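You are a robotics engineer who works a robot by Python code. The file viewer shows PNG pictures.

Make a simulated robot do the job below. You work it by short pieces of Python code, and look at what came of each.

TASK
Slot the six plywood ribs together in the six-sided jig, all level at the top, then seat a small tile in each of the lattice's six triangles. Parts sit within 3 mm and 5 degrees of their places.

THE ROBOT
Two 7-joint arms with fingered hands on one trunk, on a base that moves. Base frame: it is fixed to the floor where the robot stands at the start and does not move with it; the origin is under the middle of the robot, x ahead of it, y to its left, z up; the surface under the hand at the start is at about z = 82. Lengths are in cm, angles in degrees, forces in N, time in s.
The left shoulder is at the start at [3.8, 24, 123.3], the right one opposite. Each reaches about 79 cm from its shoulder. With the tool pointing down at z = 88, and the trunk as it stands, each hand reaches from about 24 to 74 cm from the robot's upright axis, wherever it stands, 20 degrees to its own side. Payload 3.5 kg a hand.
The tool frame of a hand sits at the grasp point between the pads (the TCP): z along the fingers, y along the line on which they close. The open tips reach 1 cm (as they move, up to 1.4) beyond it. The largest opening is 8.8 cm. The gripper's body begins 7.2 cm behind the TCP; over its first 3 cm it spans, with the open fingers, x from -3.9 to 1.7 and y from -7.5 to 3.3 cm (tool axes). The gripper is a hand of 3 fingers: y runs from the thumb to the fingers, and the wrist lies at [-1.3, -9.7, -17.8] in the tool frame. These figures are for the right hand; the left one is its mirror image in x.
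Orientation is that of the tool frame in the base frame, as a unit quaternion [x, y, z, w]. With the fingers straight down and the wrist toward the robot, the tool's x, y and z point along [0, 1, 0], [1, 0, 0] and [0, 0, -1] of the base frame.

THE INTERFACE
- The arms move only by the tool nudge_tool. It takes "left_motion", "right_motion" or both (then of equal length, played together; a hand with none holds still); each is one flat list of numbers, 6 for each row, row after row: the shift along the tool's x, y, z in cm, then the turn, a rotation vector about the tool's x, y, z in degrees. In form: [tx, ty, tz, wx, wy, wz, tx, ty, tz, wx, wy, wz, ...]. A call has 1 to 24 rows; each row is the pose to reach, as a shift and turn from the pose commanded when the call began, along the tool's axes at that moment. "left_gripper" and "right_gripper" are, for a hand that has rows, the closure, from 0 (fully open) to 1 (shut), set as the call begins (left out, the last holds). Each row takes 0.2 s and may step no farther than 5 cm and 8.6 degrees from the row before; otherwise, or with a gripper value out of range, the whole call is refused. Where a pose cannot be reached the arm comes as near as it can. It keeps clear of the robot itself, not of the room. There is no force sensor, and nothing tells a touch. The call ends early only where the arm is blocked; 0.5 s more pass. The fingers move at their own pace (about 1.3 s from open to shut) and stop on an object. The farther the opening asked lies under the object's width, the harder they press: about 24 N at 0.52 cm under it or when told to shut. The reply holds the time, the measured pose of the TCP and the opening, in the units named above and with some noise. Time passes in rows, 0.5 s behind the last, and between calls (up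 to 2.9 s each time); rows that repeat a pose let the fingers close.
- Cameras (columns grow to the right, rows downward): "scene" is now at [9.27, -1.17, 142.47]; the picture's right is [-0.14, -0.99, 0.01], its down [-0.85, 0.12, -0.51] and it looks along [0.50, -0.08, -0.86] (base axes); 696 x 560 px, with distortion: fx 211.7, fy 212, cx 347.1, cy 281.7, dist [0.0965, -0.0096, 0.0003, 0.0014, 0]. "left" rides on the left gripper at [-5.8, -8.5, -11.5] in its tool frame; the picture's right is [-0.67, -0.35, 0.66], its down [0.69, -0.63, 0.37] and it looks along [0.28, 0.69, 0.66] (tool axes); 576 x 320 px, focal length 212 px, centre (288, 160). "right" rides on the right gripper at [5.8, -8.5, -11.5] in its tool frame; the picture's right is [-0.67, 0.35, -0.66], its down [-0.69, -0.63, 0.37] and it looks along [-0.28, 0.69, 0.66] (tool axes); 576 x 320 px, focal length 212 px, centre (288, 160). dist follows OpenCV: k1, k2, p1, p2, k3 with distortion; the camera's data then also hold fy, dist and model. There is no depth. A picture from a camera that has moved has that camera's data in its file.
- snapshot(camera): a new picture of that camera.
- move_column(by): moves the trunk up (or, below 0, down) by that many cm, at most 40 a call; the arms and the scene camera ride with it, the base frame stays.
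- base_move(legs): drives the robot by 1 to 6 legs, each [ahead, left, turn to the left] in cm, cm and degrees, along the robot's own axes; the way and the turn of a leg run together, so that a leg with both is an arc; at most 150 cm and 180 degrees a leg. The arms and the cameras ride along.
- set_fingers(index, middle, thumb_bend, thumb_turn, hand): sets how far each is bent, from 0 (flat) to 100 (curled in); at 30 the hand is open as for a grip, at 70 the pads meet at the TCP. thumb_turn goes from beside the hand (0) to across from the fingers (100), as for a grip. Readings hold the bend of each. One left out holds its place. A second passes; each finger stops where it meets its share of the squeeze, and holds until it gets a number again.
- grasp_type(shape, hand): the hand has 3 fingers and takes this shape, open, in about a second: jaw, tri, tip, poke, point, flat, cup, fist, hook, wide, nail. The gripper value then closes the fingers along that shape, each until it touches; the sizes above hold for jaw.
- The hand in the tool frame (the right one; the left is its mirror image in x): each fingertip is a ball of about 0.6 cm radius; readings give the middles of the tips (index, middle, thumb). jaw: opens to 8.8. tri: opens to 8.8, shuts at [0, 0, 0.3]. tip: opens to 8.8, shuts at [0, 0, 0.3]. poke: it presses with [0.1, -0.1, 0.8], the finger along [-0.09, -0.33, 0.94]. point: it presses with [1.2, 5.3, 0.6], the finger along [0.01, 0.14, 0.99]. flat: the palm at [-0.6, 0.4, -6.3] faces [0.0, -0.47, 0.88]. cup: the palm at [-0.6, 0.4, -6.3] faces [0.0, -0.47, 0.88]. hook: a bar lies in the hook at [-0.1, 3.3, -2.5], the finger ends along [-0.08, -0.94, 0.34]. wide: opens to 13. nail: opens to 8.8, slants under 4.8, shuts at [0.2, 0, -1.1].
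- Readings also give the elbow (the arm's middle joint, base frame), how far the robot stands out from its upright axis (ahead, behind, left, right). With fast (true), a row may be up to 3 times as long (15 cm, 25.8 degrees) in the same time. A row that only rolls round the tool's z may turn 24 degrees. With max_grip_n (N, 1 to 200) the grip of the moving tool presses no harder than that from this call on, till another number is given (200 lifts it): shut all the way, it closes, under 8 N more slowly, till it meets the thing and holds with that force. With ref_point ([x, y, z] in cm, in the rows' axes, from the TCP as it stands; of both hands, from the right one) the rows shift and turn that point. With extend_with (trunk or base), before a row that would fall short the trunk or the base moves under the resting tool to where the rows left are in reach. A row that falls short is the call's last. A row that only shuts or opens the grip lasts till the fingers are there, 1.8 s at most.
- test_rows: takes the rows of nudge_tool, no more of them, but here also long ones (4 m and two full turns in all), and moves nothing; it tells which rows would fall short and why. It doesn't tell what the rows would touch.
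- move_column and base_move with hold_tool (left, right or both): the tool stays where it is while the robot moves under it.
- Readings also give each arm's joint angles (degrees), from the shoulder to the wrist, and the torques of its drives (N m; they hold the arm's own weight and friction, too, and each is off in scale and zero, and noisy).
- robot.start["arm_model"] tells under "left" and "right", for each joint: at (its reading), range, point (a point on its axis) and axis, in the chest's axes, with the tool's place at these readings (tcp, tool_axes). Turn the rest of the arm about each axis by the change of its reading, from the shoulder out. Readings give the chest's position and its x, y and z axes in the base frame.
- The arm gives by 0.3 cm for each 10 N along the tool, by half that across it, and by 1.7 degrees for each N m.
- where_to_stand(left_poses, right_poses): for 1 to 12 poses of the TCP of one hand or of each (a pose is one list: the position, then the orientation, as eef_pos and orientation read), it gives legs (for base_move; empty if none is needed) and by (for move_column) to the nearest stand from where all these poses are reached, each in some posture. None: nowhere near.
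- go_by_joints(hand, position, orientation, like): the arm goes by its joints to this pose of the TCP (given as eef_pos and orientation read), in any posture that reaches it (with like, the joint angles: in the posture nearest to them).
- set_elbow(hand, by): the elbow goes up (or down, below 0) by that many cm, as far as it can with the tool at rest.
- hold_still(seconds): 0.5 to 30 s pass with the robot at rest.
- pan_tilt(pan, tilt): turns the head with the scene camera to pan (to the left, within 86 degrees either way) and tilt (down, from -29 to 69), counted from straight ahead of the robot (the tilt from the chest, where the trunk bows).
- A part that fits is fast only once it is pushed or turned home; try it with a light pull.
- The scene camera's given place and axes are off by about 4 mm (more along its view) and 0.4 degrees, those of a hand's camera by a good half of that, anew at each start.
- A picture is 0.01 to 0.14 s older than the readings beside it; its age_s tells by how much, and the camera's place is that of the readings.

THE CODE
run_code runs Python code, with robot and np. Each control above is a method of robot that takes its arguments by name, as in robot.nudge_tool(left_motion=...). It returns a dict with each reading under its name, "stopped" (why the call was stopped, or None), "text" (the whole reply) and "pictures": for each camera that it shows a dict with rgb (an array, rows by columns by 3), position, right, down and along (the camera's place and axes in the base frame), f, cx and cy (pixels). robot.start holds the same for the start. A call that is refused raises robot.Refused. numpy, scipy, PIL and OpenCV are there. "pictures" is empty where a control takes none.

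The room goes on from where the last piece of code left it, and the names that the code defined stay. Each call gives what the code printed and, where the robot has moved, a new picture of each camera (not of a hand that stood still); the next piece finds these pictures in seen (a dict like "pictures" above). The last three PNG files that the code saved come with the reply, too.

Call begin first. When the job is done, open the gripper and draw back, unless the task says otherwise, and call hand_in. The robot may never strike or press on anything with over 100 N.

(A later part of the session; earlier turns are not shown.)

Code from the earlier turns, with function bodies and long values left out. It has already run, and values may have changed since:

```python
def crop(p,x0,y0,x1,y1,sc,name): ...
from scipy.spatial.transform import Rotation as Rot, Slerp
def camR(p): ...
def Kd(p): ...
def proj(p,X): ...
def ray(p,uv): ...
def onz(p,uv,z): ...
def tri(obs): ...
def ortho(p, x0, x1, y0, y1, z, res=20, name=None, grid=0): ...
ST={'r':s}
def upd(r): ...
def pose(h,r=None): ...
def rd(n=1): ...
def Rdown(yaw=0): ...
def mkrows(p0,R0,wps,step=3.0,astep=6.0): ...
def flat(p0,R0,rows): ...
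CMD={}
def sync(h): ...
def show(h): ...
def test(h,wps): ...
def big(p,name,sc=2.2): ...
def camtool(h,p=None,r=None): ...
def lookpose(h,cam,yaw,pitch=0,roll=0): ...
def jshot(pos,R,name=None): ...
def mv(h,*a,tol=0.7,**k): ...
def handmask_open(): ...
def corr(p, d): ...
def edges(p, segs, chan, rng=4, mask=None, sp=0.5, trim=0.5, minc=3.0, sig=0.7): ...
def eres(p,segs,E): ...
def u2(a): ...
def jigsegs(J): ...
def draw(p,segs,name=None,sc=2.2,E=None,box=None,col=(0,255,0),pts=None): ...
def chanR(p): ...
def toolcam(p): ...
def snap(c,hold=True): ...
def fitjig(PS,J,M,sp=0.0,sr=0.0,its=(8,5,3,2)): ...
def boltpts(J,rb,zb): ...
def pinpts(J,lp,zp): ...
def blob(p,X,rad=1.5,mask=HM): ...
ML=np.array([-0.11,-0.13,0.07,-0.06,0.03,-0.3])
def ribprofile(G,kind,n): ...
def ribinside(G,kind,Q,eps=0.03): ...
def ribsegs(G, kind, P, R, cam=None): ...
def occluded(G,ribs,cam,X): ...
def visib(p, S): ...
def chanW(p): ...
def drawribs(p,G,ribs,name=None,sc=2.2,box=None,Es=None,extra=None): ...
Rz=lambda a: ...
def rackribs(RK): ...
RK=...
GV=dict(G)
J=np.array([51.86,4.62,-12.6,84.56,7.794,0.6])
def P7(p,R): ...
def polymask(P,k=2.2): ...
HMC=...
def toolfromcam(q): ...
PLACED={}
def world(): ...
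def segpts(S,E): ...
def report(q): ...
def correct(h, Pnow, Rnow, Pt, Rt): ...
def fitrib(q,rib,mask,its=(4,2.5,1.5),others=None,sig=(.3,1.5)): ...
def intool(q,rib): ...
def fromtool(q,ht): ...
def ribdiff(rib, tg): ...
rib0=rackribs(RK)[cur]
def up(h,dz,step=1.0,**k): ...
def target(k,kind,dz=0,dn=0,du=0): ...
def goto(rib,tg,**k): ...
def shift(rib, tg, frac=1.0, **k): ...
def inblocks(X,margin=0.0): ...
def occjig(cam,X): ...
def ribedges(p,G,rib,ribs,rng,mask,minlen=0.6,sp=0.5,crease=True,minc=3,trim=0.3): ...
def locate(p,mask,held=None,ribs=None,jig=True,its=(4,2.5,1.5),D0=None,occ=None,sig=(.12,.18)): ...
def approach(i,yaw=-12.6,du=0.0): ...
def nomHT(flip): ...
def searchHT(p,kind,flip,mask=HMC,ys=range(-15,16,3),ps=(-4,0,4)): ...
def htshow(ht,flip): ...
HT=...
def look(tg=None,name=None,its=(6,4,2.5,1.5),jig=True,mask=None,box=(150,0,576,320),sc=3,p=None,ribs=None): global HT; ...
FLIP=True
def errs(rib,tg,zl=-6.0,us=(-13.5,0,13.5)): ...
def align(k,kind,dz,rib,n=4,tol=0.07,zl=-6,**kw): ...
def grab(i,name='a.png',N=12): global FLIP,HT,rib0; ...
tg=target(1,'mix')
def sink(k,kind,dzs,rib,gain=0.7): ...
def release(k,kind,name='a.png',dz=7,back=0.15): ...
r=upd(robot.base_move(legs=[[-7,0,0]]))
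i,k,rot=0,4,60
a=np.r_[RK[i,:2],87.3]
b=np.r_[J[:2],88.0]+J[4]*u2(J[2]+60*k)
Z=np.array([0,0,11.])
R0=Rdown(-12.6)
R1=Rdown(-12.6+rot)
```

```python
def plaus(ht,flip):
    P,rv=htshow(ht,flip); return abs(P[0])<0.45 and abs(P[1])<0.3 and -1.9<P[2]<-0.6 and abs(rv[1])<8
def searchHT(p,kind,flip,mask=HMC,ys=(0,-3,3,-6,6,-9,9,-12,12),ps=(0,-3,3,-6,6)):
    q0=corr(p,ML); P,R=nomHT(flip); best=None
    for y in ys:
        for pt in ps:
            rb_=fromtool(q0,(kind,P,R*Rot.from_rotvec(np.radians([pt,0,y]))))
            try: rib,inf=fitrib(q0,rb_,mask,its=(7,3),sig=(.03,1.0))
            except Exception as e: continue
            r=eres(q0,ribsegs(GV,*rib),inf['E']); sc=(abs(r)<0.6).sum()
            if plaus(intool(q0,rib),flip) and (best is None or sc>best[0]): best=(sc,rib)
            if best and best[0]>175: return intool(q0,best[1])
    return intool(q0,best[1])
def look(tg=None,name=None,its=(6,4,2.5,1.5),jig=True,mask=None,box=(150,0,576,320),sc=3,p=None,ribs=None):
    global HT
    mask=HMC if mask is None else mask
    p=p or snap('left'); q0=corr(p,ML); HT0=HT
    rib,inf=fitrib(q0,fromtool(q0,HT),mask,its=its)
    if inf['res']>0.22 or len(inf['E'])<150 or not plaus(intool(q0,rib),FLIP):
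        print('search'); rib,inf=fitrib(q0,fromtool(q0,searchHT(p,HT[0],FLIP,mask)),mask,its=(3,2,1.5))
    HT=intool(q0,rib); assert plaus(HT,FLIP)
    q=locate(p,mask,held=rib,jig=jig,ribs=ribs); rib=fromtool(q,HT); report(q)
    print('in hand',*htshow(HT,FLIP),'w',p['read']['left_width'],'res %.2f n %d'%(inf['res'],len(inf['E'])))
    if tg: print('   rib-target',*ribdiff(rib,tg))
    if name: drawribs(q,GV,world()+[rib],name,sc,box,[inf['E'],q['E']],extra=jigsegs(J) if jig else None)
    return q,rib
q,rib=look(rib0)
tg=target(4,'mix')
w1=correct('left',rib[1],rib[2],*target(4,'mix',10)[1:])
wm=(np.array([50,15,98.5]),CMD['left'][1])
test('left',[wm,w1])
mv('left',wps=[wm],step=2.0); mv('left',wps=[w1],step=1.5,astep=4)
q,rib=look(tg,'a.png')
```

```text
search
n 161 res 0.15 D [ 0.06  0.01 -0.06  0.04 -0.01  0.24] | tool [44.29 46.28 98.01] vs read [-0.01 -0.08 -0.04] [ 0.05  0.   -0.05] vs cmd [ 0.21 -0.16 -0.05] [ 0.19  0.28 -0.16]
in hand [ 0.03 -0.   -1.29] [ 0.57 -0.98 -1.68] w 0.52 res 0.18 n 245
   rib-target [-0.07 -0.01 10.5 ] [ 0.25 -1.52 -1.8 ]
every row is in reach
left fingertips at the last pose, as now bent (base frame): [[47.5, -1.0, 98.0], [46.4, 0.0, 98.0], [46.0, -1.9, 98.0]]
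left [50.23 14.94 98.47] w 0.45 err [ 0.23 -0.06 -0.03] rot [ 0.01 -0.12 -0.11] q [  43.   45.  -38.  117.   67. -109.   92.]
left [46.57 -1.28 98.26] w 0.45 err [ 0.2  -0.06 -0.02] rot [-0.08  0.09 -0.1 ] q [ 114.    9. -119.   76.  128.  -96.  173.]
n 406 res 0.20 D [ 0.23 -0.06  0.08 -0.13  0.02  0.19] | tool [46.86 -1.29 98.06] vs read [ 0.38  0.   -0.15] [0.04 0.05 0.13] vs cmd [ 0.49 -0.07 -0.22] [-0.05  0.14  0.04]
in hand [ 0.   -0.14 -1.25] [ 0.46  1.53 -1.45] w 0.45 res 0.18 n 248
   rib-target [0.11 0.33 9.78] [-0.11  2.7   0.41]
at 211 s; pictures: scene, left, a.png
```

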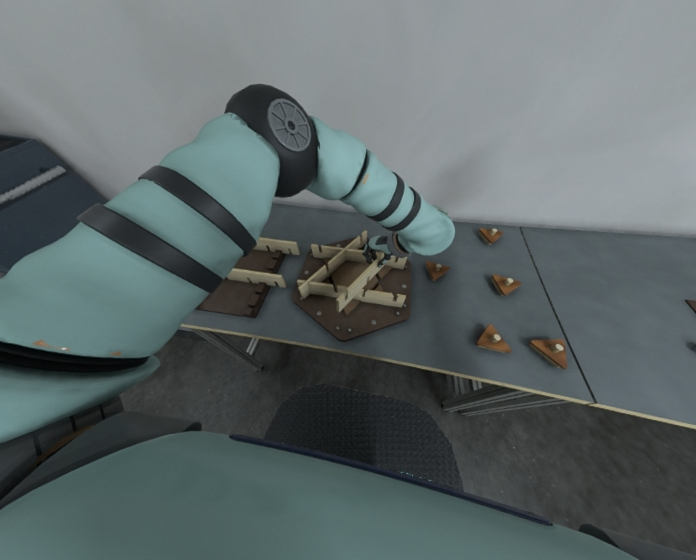

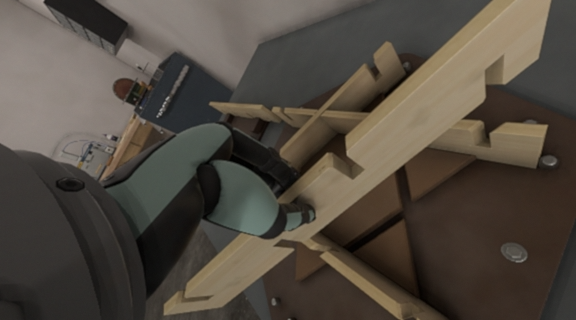

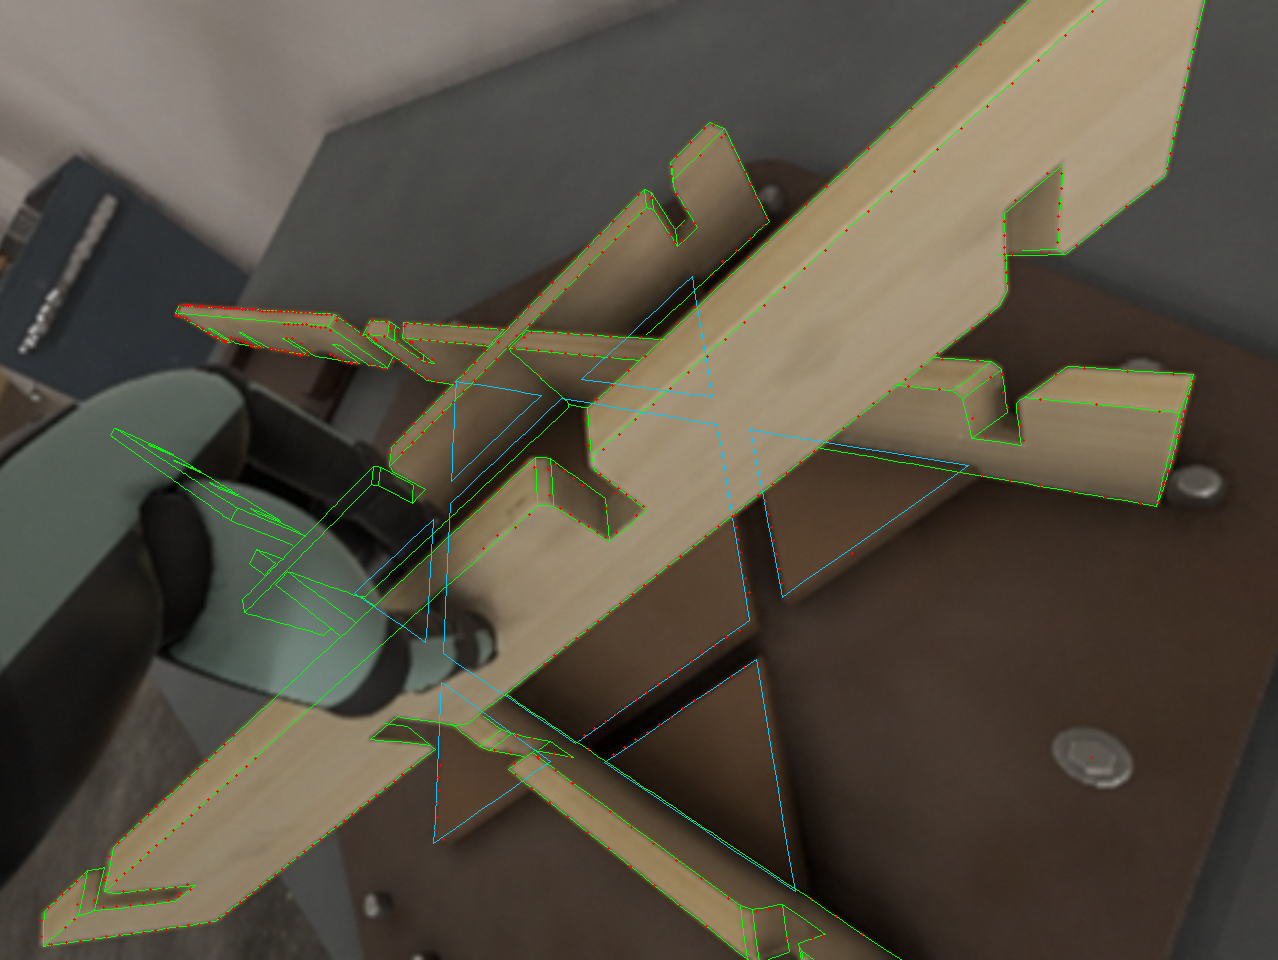

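```python
test('left',[correct('left',rib[1],rib[2],*target(4,'mix',d)[1:]) for d in(8,4,-0.5)])
q,rib,ok=align(4,'mix',8,rib,n=1); show('left')
q,rib,ok=align(4,'mix',6.6,rib,n=3,tol=0.09); show('left')
print(ok)
```

```text
every row is in reach
left fingertips at the last pose, as now bent (base frame): [[47.2, -0.9, 87.6], [46.1, 0.2, 87.7], [45.7, -1.7, 87.7]]
n 418 res 0.22 D [ 0.29 -0.09  0.18 -0.02 -0.01  0.06] | tool [46.65 -1.06 96.29] vs read [ 0.31  0.   -0.18] [ 0.16 -0.07 -0.09] vs cmd [ 0.48 -0.11 -0.21] [ 0.38  0.15 -0.02]
in hand [-0.   -0.14 -1.24] [ 0.38  1.52 -1.44] w 0.45 res 0.18 n 247
   rib-target [0.03 0.03 8.02] [-0.37  0.3  -0.05]
   low errs n [-0.02 -0.01  0.  ] u -0.01 z [8.11 8.02 7.93]
left [46.34 -1.06 96.47] w 0.45 err [ 0.17 -0.11 -0.03] rot [0.22 0.22 0.07] q [ 112.   10. -118.   76.  126.  -93.  172.]
n 404 res 0.16 D [ 0.28 -0.19  0.01  0.03 -0.08  0.03] | tool [46.65 -1.02 94.83] vs read [ 0.23  0.01 -0.24] [ 0.01 -0.07  0.  ] vs cmd [ 0.49 -0.1  -0.25] [ 0.34  0.23 -0.08]
in hand [-0.   -0.12 -1.25] [ 0.52  1.27 -1.42] w 0.45 res 0.13 n 246
   rib-target [-0.03 -0.    6.56] [ 0.11 -0.34 -0.04]
   low errs n [-0.    0.01  0.01] u 0.01 z [6.53 6.56 6.59]
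left [46.42 -1.03 95.07] w 0.45 err [ 0.26 -0.11 -0.01] rot [ 0.33  0.3  -0.08] q [ 110.    9. -119.   76.  124.  -92.  172.]
True
at 214 s; pictures: scene, left
```

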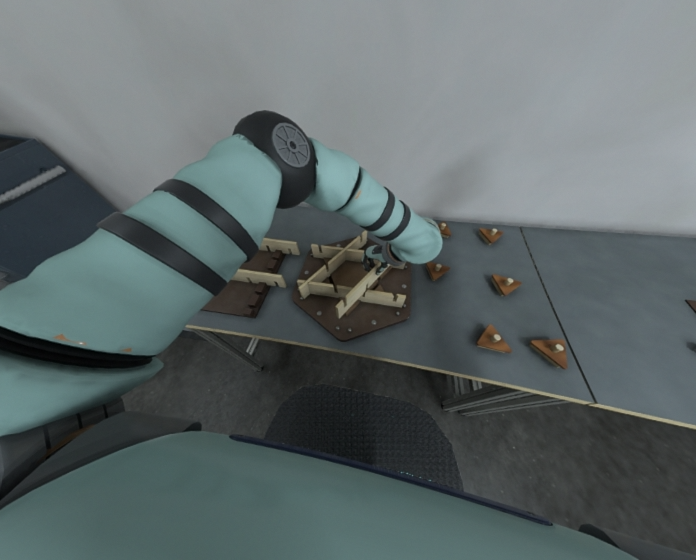

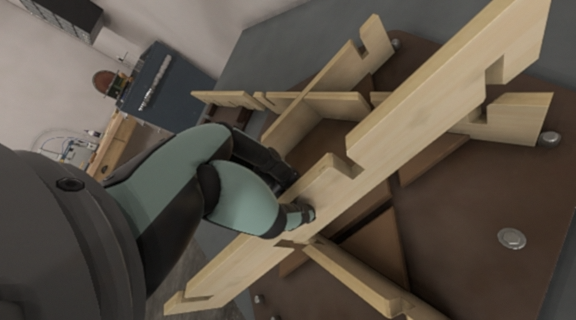

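```python
def look_(*a,**k):
    import io,contextlib
    with contextlib.redirect_stdout(io.StringIO()): return look(*a,**k)
def sink(k,kind,dzs,rib,gain=0.7):
    tg=target(k,kind)
    for dz in dzs:
        h0=HT
        shift(rib,target(k,kind,dz),gain,step=0.3,quiet=True)
        q,rib=look_(tg); e=errs(rib,tg,-4.5); d=ribdiff(HT,h0)
        print('dz',dz,'errs n',e[:,0],'u',e[1,1].round(2),'z',e[:,2]+0,'rot',ribdiff(rib,tg)[1],'slip',*d,'tq',q['read']['left_joint torques'][:4])
        if e[1,2]-dz>0.3 or abs(d[0][2])>0.15 or np.ptp(e[:,2])>0.6 or abs(e[:,:2]).max()>0.25: print('   halt'); return q,rib,False
    return q,rib,True
q,rib,ok=sink(4,'mix',[5.2,3.8,3.2,2.5],rib)
if ok: q,rib,ok=sink(4,'mix',[1.6,0.8,0.25,-0.1],rib,0.5)
drawribs(q,GV,world()+[rib],'a.png',3,(150,0,576,320))
```

```text
dz 5.2 errs n [-0.04 -0.01  0.01] u -0.07 z [5.16 5.18 5.21] rot [ 0.11  0.32 -0.09] slip [ 0.03 -0.   -0.01] [ 0.03  0.6  -0.06] tq [16.12, 4.24, 2.58, -2.19]
dz 3.8 errs n [0.11 0.06 0.  ] u 0.01 z [3.66 3.77 3.87] rot [0.44 0.19 0.24] slip [-0. -0.  0.] [ 0.37 -0.19  0.29] tq [15.97, 4.14, 2.32, -2.25]
dz 3.2 errs n [-0.15 -0.07  0.01] u -0.02 z [3.24 3.27 3.29] rot [ 0.09  0.   -0.33] slip [-0.03 -0.02 -0.02] [-0.35 -0.16 -0.56] tq [15.74, 3.65, 2.52, -2.43]
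dz 2.5 errs n [-0.02  0.01  0.05] u 0.03 z [2.41 2.51 2.6 ] rot [ 0.39 -0.28 -0.15] slip [-0.02 -0.01 -0.01] [ 0.34 -0.28  0.16] tq [15.84, 3.65, 2.3, -2.08]
dz 1.6 errs n [0.02 0.02 0.02] u 0.02 z [1.26 1.48 1.71] rot [ 0.96 -0.    0.01] slip [-0.    0.01 -0.03] [0.52 0.21 0.17] tq [15.98, 3.59, 2.73, -2.02]
dz 0.8 errs n [0.04 0.03 0.01] u 0.02 z [0.59 0.85 1.12] rot [ 1.12 -0.11  0.06] slip [-0.  0.  0.] [ 0.14 -0.13  0.04] tq [15.88, 3.51, 2.56, -1.98]
dz 0.25 errs n [ 0.05  0.01 -0.03] u -0.01 z [0.02 0.25 0.48] rot [ 0.98 -0.39  0.17] slip [-0.01  0.01 -0.01] [-0.13 -0.25  0.1 ] tq [16.05, 3.17, 2.23, -1.98]
dz -0.1 errs n [ 0.05  0.01 -0.03] u -0.01 z [-0.06 -0.1  -0.13] rot [-0.14 -0.2   0.17] slip [-0.01  0.04 -0.  ] [-1.12  0.17 -0.  ] tq [15.56, 3.02, 2.54, -1.52]
at 226 s; pictures: scene, left, a.png
```

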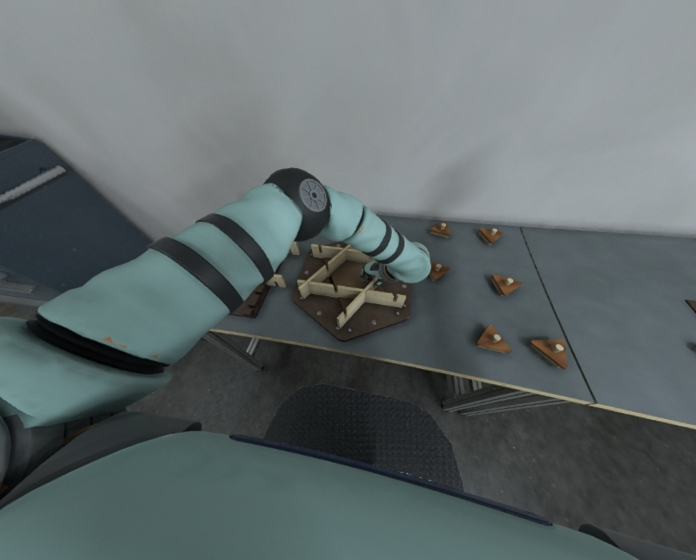

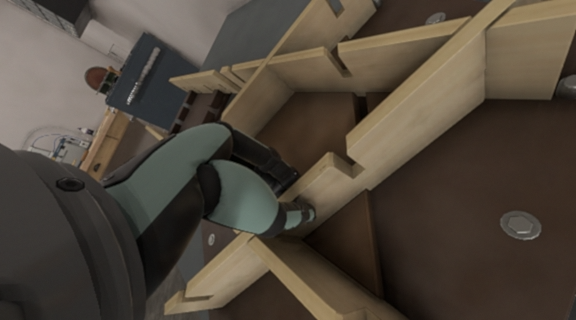

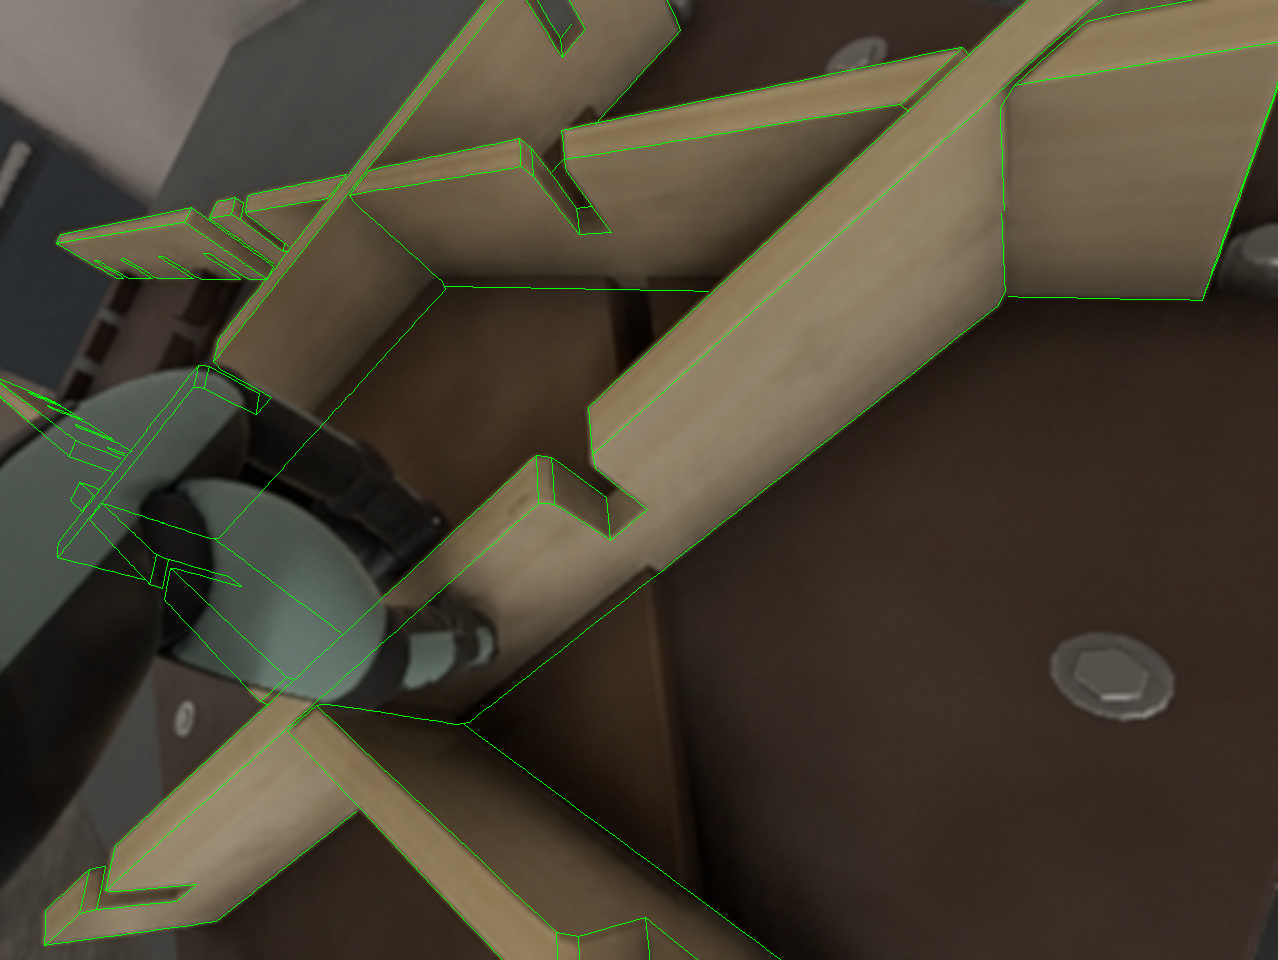

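```python
up('left',-0.2,0.1); q,rib=look(tg); print(ST['r']['left_joint torques'])
q,rib=release(4,'mix',back=0.2)
mv('left',wps=[([47,0,99],CMD['left'][1]),([52,16,99],Rdown(-12.6))],step=2.5)
def testplan(i,k,rot):
    a=np.r_[RK[i,:2],87.3]; b=np.r_[J[:2],88.0]+J[4]*u2(J[2]+60*k); Z=np.array([0,0,11.]); R0=Rdown(-12.6);R1=Rdown(-12.6+rot)
    test('left',[(a+Z,R0),(a,R0),(a+Z,R0),(np.array([52,18,99.]),R0),(b+Z,R1),(b,R1)])
testplan(2,2,-60); testplan(5,5,-60)
```

```text
left [46.46 -1.08 88.52] w 0.24 err [ 0.28 -0.17  0.26] rot [ 0.29  0.19 -0.08] q [ 102.    4. -122.   68.  118.  -88.  172.]
n 388 res 0.17 D [ 0.24 -0.1   0.12  0.05  0.01 -0.01] | tool [46.61 -1.02 88.18] vs read [ 0.13  0.06 -0.33] [ 0.14 -0.11  0.02] vs cmd [ 0.43 -0.11 -0.09] [ 0.43  0.08 -0.07]
in hand [-0.03 -0.09 -1.25] [ 0.22  0.85 -1.23] w 0.29 res 0.17 n 201
   rib-target [-0.04 -0.01 -0.1 ] [-0.14 -0.59  0.17]
[13.1, 2.89, 1.51, -1.14, 0.21, -0.28, 0.06]
left [46.54 -1.04 95.44] w 1.97 err [ 0.36 -0.13 -0.02] rot [ 0.29  0.19 -0.08] q [ 111.    9. -118.   76.  124.  -92.  172.]
n 402 res 0.18 D [ 0.19 -0.05  0.15  0.03  0.06 -0.08] | tool [46.68 -1.01 95.16] vs read [ 0.15  0.03 -0.25] [ 0.   -0.14  0.02] vs cmd [ 0.5 -0.1 -0.3] [ 0.34  0.16 -0.06]
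placed vs target [-0.01 -0.01 -0.08] [-0.07 -0.24  0.07] res 0.15
left [52.16 15.86 98.96] w 2.0 err [ 0.16 -0.14 -0.04] rot [ 0.36  0.29 -0.06] q [ 105.   59. -119.  114.   63.  -55.  114.]
every row is in reach
left fingertips at the last pose, as now bent (base frame): [[49.7, 10.3, 87.7], [51.1, 10.6, 87.7], [49.2, 13.6, 87.7]]
every row is in reach
left fingertips at the last pose, as now bent (base frame): [[54.4, -4.6, 87.7], [55.7, -4.3, 87.7], [53.9, -1.3, 87.7]]
at 235 s; pictures: scene, left, a.png
```

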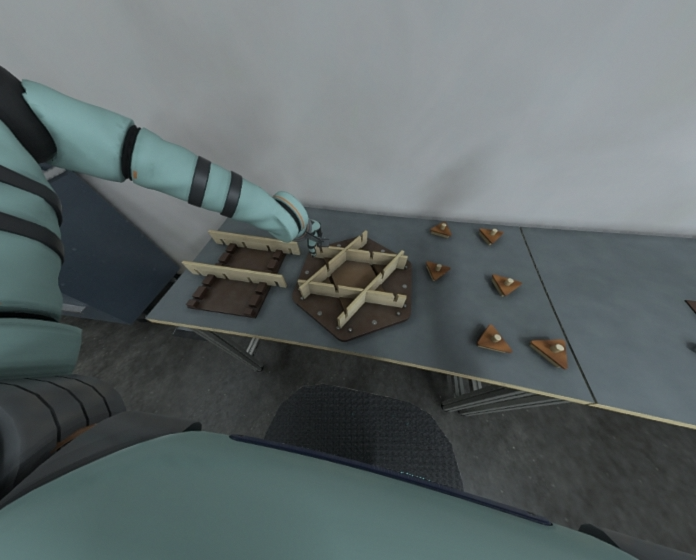

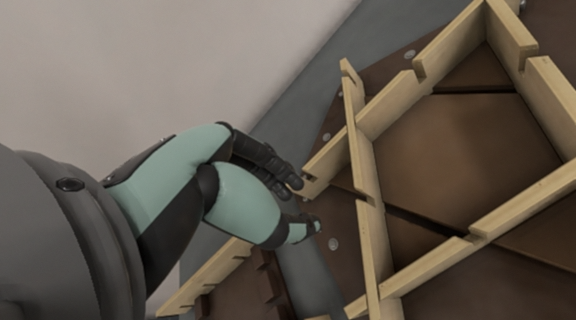

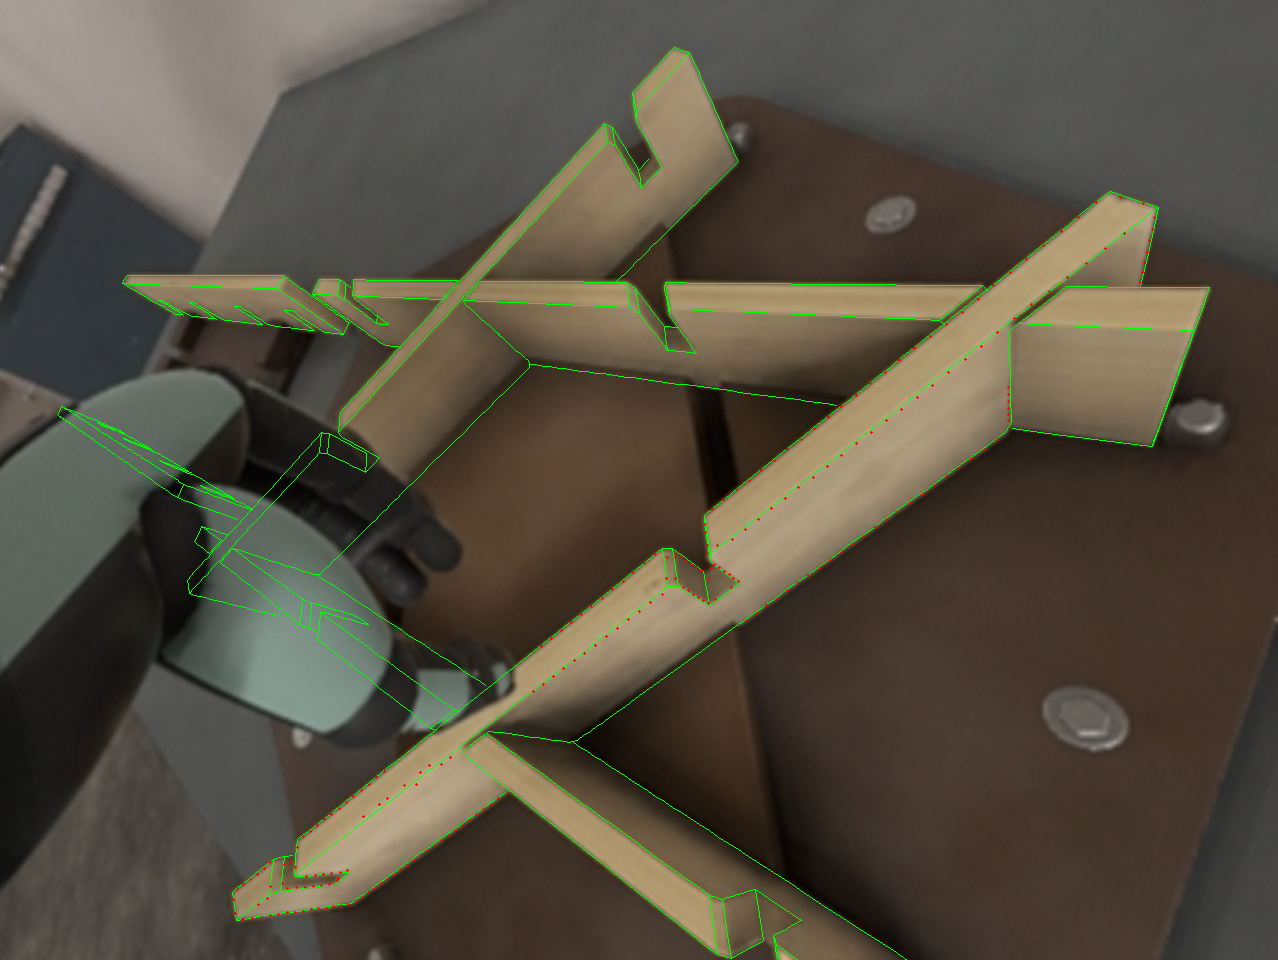

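```python
print(ST['r']['left_elbow'])
r=upd(robot.set_elbow(hand='left',by=-22)); print(r['left_elbow']); show('left')
testplan(2,2,-60)
q=approach(2)
q,rib=grab(2)
```

```text
[35.88, 40.97, 134.44]
[32.53, 45.74, 112.68]
left [52.12 15.85 99.1 ] w 2.0 err [ 0.12 -0.15  0.1 ] rot [ 0.09  0.07 -0.06] q [ 49.  52. -45. 114.  69. -99.  91.]
every row is in reach
left fingertips at the last pose, as now bent (base frame): [[49.7, 10.3, 87.7], [51.1, 10.6, 87.7], [49.2, 13.6, 87.7]]
left [54.28 43.96 92.08] w 2.43 err [ 0.26 -0.16  0.08] rot [ 0.    0.   -0.15] q [ 17.  82. -30.  98.  75. -46.  39.]
n 256 res 0.16 D [-0.05 -0.02 -0.14 -0.04  0.13  0.09] | tool [54.21 44.   92.  ] vs read [-0.06  0.07 -0.04] [-0.03  0.08  0.02] vs cmd [ 0.2  -0.13  0.  ] [-0.03  0.08 -0.13]
left [53.99 44.11 90.17] w 2.43 err [ 0.17 -0.14 -0.13] rot [-0.03  0.08 -0.28] q [ 16.  80. -31.  97.  72. -44.  39.]
n 241 res 0.17 D [-0.06 -0.   -0.25  0.04  0.13  0.11] | tool [53.94 44.09 90.31] vs read [-0.05  0.    0.12] [-0.01  0.07  0.03] vs cmd [ 0.12 -0.16  0.02] [-0.04  0.15 -0.25]
left [54.   44.22 87.47] w 2.43 err [ 0.1  -0.06 -0.11] rot [-0.11  0.24  0.01] q [ 15.  76. -32.  94.  69. -43.  38.]
n 212 res 0.18 D [-0.02  0.04 -0.1  -0.04  0.11  0.17] | tool [53.97 44.17 87.54] vs read [-0.02 -0.03  0.06] [0.08 0.05 0.12] vs cmd [ 0.08 -0.11 -0.04] [-0.04  0.29  0.14]
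left [54.   44.21 87.44] w 0.63 err [ 0.1  -0.07 -0.14] rot [-0.11  0.24  0.01] q [ 15.  76. -32.  94.  69. -42.  38.]
0.63 [[-0.4, 0.78, 0.29], [0.89, 0.89, 0.28], [-0.06, -0.72, 0.25]]
0.43 [[-0.4, 0.78, 0.29], [1.03, 0.85, 0.3], [-0.06, -0.72, 0.25]]
gripped [ 0.04 -0.03 -0.02  0.04  0.25  0.26] [ 0.02 -0.03 -1.28]
left [54.1  44.16 98.06] w 0.52 err [ 0.2  -0.12 -0.02] rot [-0.11  0.24  0.01] q [ 18.  90. -28. 103.  83. -49.  41.]
n 105 res 0.21 D [-0.01 -0.05 -0.03 -0.02  0.03  0.08] | tool [54.07 44.16 98.1 ] vs read [-0.03 -0.01  0.08] [0.1  0.02 0.13] vs cmd [ 0.18 -0.12  0.01] [-0.01  0.26  0.15]
in hand [-0.07 -0.05 -1.26] [-2.19  1.14  1.08] w 0.52 res 0.15 n 232
   rib-target [ 0.    0.02 10.56] [-2.2   1.02  1.46]
n 99 res 0.18 D [ 0.   -0.05 -0.02 -0.01  0.03  0.06] | tool [54.07 44.16 98.08] vs read [-0.03 -0.    0.07] [0.08 0.02 0.14] vs cmd [ 0.17 -0.12 -0.  ] [-0.04  0.26  0.16]
in hand [-0.04 -0.02 -1.27] [-1.36  0.47  0.79] w 0.52 res 0.13 n 229
   rib-target [-0.02 -0.   10.56] [-1.35  0.35  1.19]
at 255 s; pictures: scene, left, a.png
```

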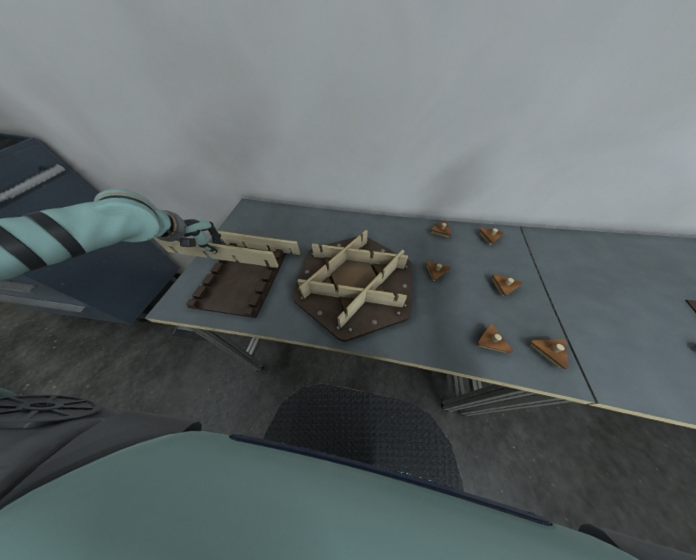

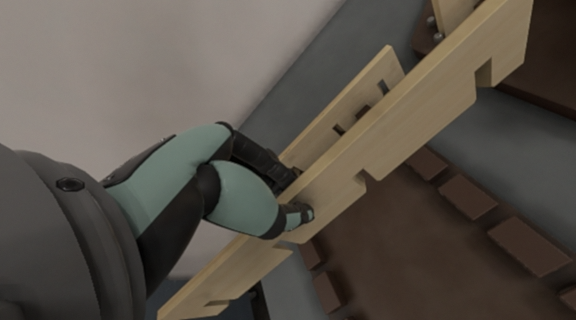

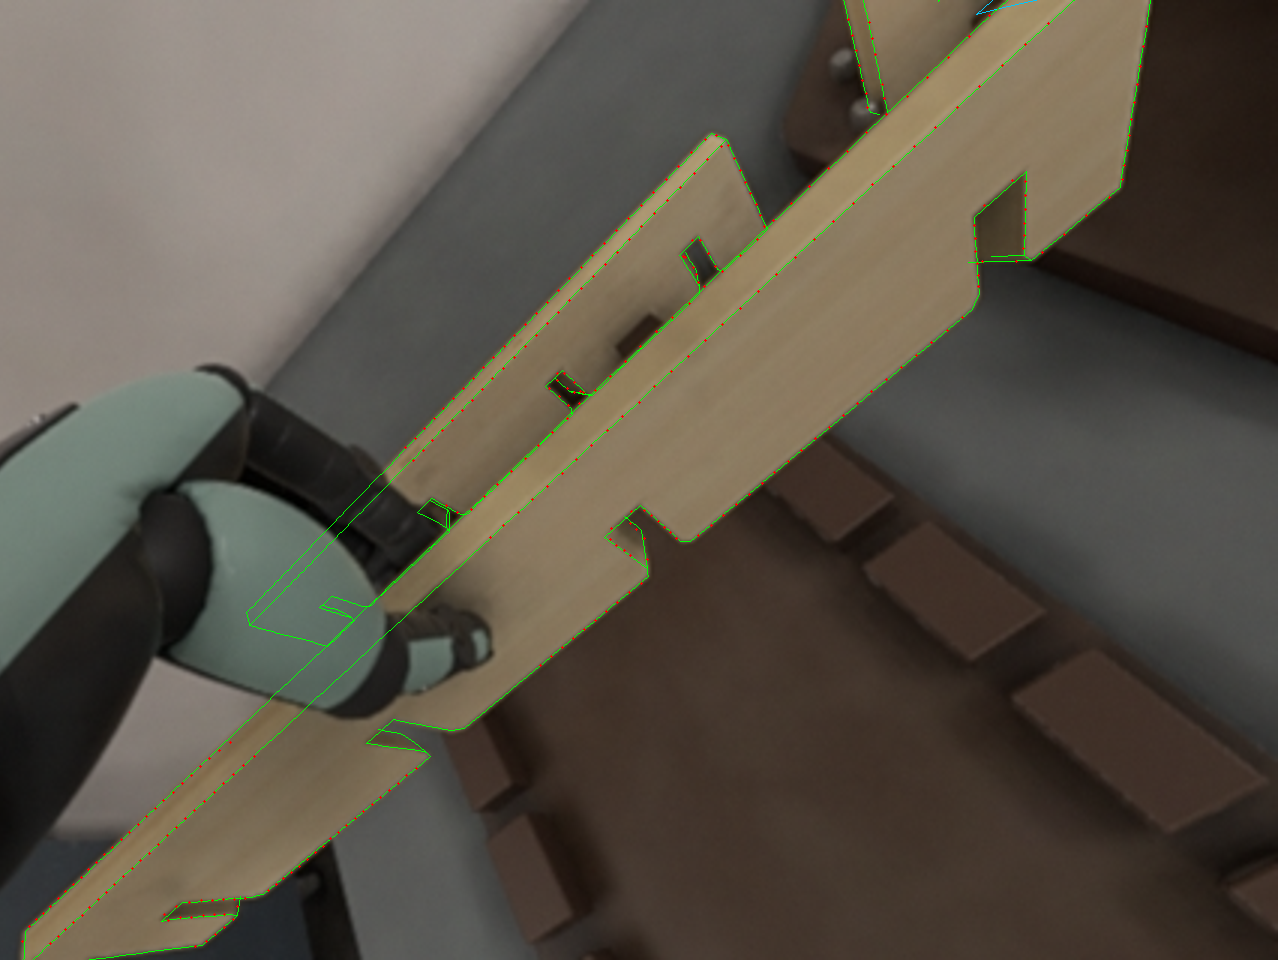

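```python
ZT=89.47
for k in PLACED: PLACED[k]=target(k,PLACED[k][0])
ZT=89.5
for k in PLACED: PLACED[k]=target(k,PLACED[k][0])
tg=target(2,'down')
w1=correct('left',rib[1],rib[2],*target(2,'down',10)[1:])
wm=(np.array([52,20,98.5]),CMD['left'][1])
mv('left',wps=[wm],step=2.0); mv('left',wps=[w1],step=1.5,astep=4)
q,rib=look(tg)
q,rib,ok=align(2,'down',8,rib,n=1)
q,rib,ok=align(2,'down',6.6,rib,n=3,tol=0.09); print(ok)
drawribs(q,GV,world()+[rib],'a.png',3,(150,0,576,320))
```

```text
left [52.1  19.88 98.5 ] w 0.52 err [ 0.1  -0.12  0.  ] rot [-0.11  0.24  0.01] q [ 45.  59. -43. 116.  68. -93.  87.]
left [49.58 12.15 98.32] w 0.57 err [ 0.01 -0.11  0.09] rot [ 0.18  0.22 -0.02] q [ 50.  53. -44. 101.  99. -73.   8.]
search
n 343 res 0.24 D [ 0.3   0.1   0.16  0.08 -0.09  0.1 ] | tool [49.76 12.14 97.99] vs read [ 0.19 -0.03 -0.33] [-0.27 -0.06  0.13] vs cmd [ 0.19 -0.12 -0.24] [-0.09  0.17  0.24]
in hand [ 0.02 -0.03 -1.28] [ 0.64  0.44 -1.98] w 0.57 res 0.14 n 225
   rib-target [ 0.04 -0.29  9.77] [ 2.11  0.29 -2.67]
n 351 res 0.25 D [ 0.21  0.15  0.14 -0.02 -0.1  -0.1 ] | tool [49.54 11.96 96.16] vs read [ 0.09 -0.12 -0.25] [-0.17 -0.13  0.  ] vs cmd [ 0.21 -0.18 -0.3 ] [ 0.07  0.31 -0.02]
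in hand [-0.03 -0.03 -1.28] [ 0.82  0.3  -1.12] w 0.58 res 0.13 n 236
   rib-target [-0.08  0.07  7.94] [ 0.27 -0.34  0.61]
   low errs n [ 0.1  -0.05 -0.19] u 0.09 z [7.88 7.94 8.  ]
n 341 res 0.24 D [ 0.08 -0.05  0.17  0.19 -0.12 -0.07] | tool [49.59 12.1  94.78] vs read [ 0.14  0.   -0.32] [-0.23  0.05  0.16] vs cmd [ 0.21 -0.14 -0.33] [-0.11  0.33  0.04]
in hand [-0.03 -0.02 -1.28] [ 0.72  0.24 -1.14] w 0.58 res 0.13 n 238
   rib-target [ 0.04 -0.02  6.56] [-0.02  0.11  0.04]
   low errs n [0.04 0.03 0.02] u -0.02 z [6.57 6.56 6.56]
True
at 265 s; pictures: scene, left, a.png
```

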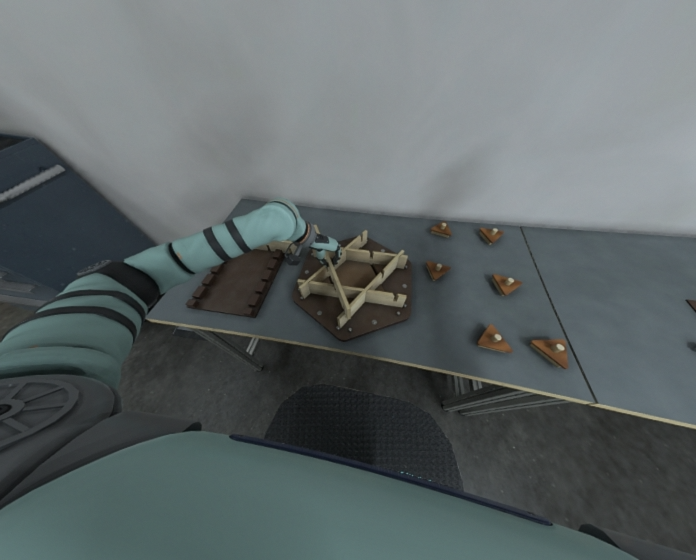

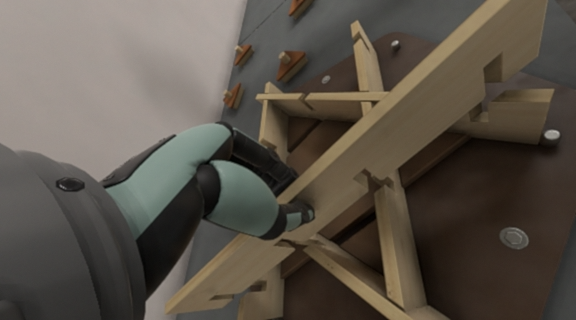

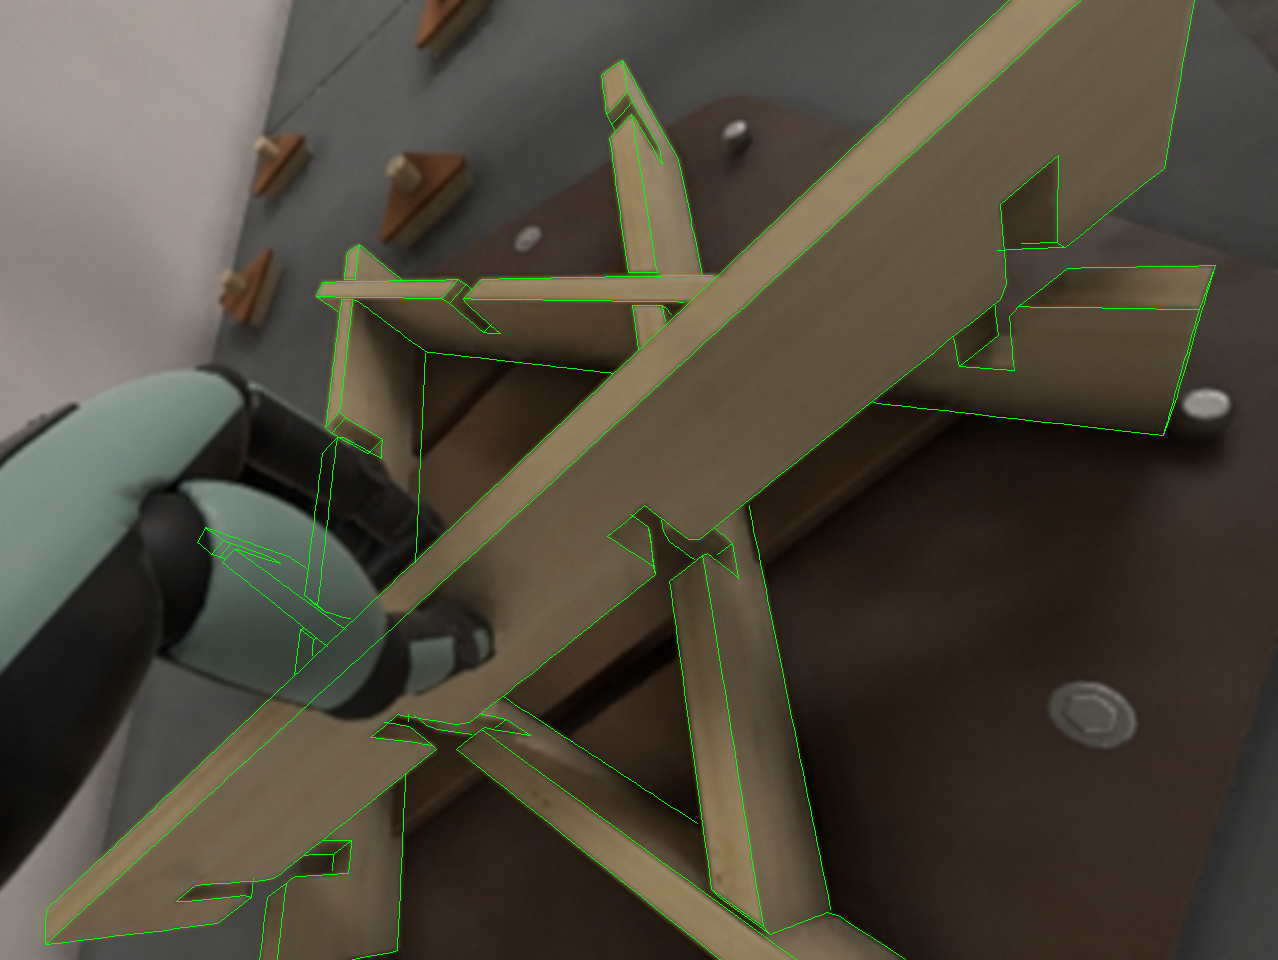

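```python
q,rib,ok=sink(2,'down',[5.2,3.8,3.2,2.5],rib)
if ok: q,rib,ok=sink(2,'down',[1.6,0.8,0.25,-0.1],rib,0.5)
drawribs(q,GV,world()+[rib],'a.png',3,(150,0,576,320))
```

```text
dz 5.2 errs n [ 0.02  0.01 -0.01] u -0.0 z [5.25 5.25 5.26] rot [0.01 0.12 0.06] slip [0. 0. 0.] [ 0.   -0.02  0.02] tq [13.81, 3.27, 5.28, 2.76]
dz 3.8 errs n [ 0.05 -0.   -0.06] u -0.02 z [3.81 3.8  3.78] rot [-0.07 -0.42  0.23] slip [-0.03  0.03 -0.01] [-0.08 -0.5   0.18] tq [13.56, 3.42, 4.89, 2.8]
dz 3.2 errs n [ 0.08  0.   -0.07] u -0.01 z [3.33 3.13 2.93] rot [-0.85 -1.17  0.34] slip [-0.05  0.08 -0.05] [-0.76 -0.78  0.13] tq [13.51, 3.64, 4.65, 3.19]
dz 2.5 errs n [ 0.14  0.04 -0.06] u 0.04 z [2.78 2.51 2.23] rot [-1.17 -0.71  0.44] slip [ 0.04 -0.01  0.01] [-0.24  0.53  0.12] tq [13.1, 3.45, 5.2, 2.82]
dz 1.6 errs n [ 0.07 -0.   -0.07] u 0.03 z [1.96 1.64 1.32] rot [-1.37 -0.5   0.3 ] slip [0.02 0.02 0.01] [-0.23  0.23 -0.12] tq [13.23, 3.53, 4.82, 3.27]
   halt
at 273 s; pictures: scene, left, a.png
```

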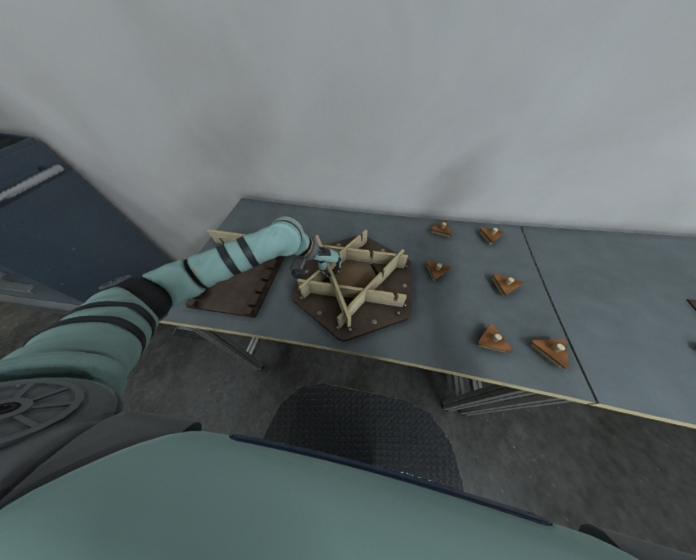

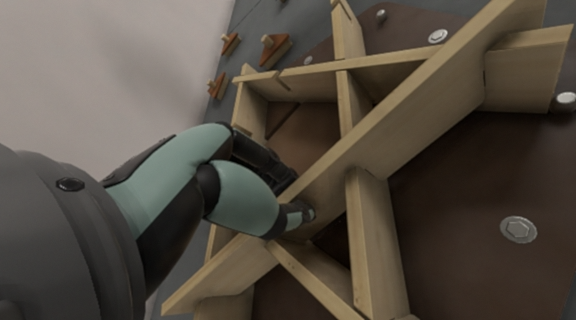

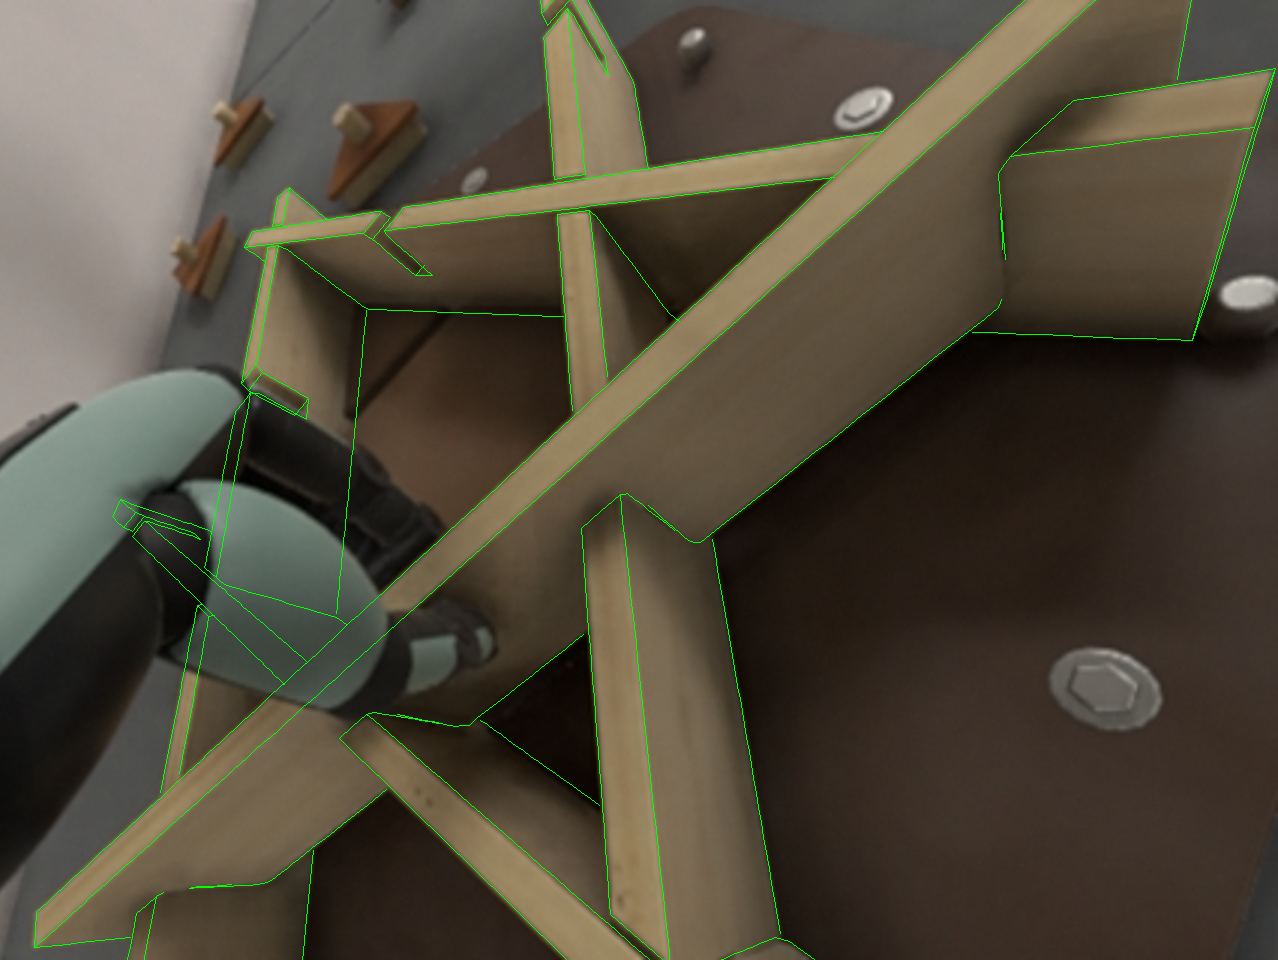

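```python
def level(k,kind,rib,frac=0.9):
    tg=target(k,kind); rv=ribdiff(rib,tg)[1]
    Rn=Rot.from_rotvec(tg[2].apply([-np.radians(rv[0])*frac,0,0])); c=rib[1]+rib[2].apply([0,0,-3.5])
    P,R=CMD['left']; mv('left',c+Rn.apply(P-c),Rn*R,astep=0.5,quiet=True)
    q,rib=look_(tg); print('levelled',*ribdiff(rib,tg)); return q,rib
q,rib=level(2,'down',rib)
q,rib,ok=sink(2,'down',[0.8,0.25,-0.1],rib,0.5)
drawribs(q,GV,world()+[rib],'a.png',3,(150,0,576,320))
```

```text
levelled [-0.02  0.05  1.73] [-1.02 -0.83  0.17]
dz 0.8 errs n [ 0.07  0.01 -0.06] u -0.02 z [0.97 0.71 0.46] rot [-1.09 -0.78  0.28] slip [-0.02  0.02 -0.05] [-0.2   0.09  0.12] tq [12.99, 3.65, 4.98, 3.13]
dz 0.25 errs n [ 0.08  0.02 -0.05] u 0.06 z [0.26 0.25 0.24] rot [-0.04 -0.72  0.27] slip [0.01 0.03 0.01] [ 1.04  0.01 -0.  ] tq [13.11, 3.64, 4.83, 3.24]
dz -0.1 errs n [ 0.07  0.   -0.06] u 0.01 z [-0.02 -0.07 -0.13] rot [-0.23 -0.97  0.28] slip [-0.02  0.   -0.03] [-0.12 -0.23 -0.  ] tq [13.1, 3.75, 4.72, 2.98]
at 279 s; pictures: scene, left, a.png
```

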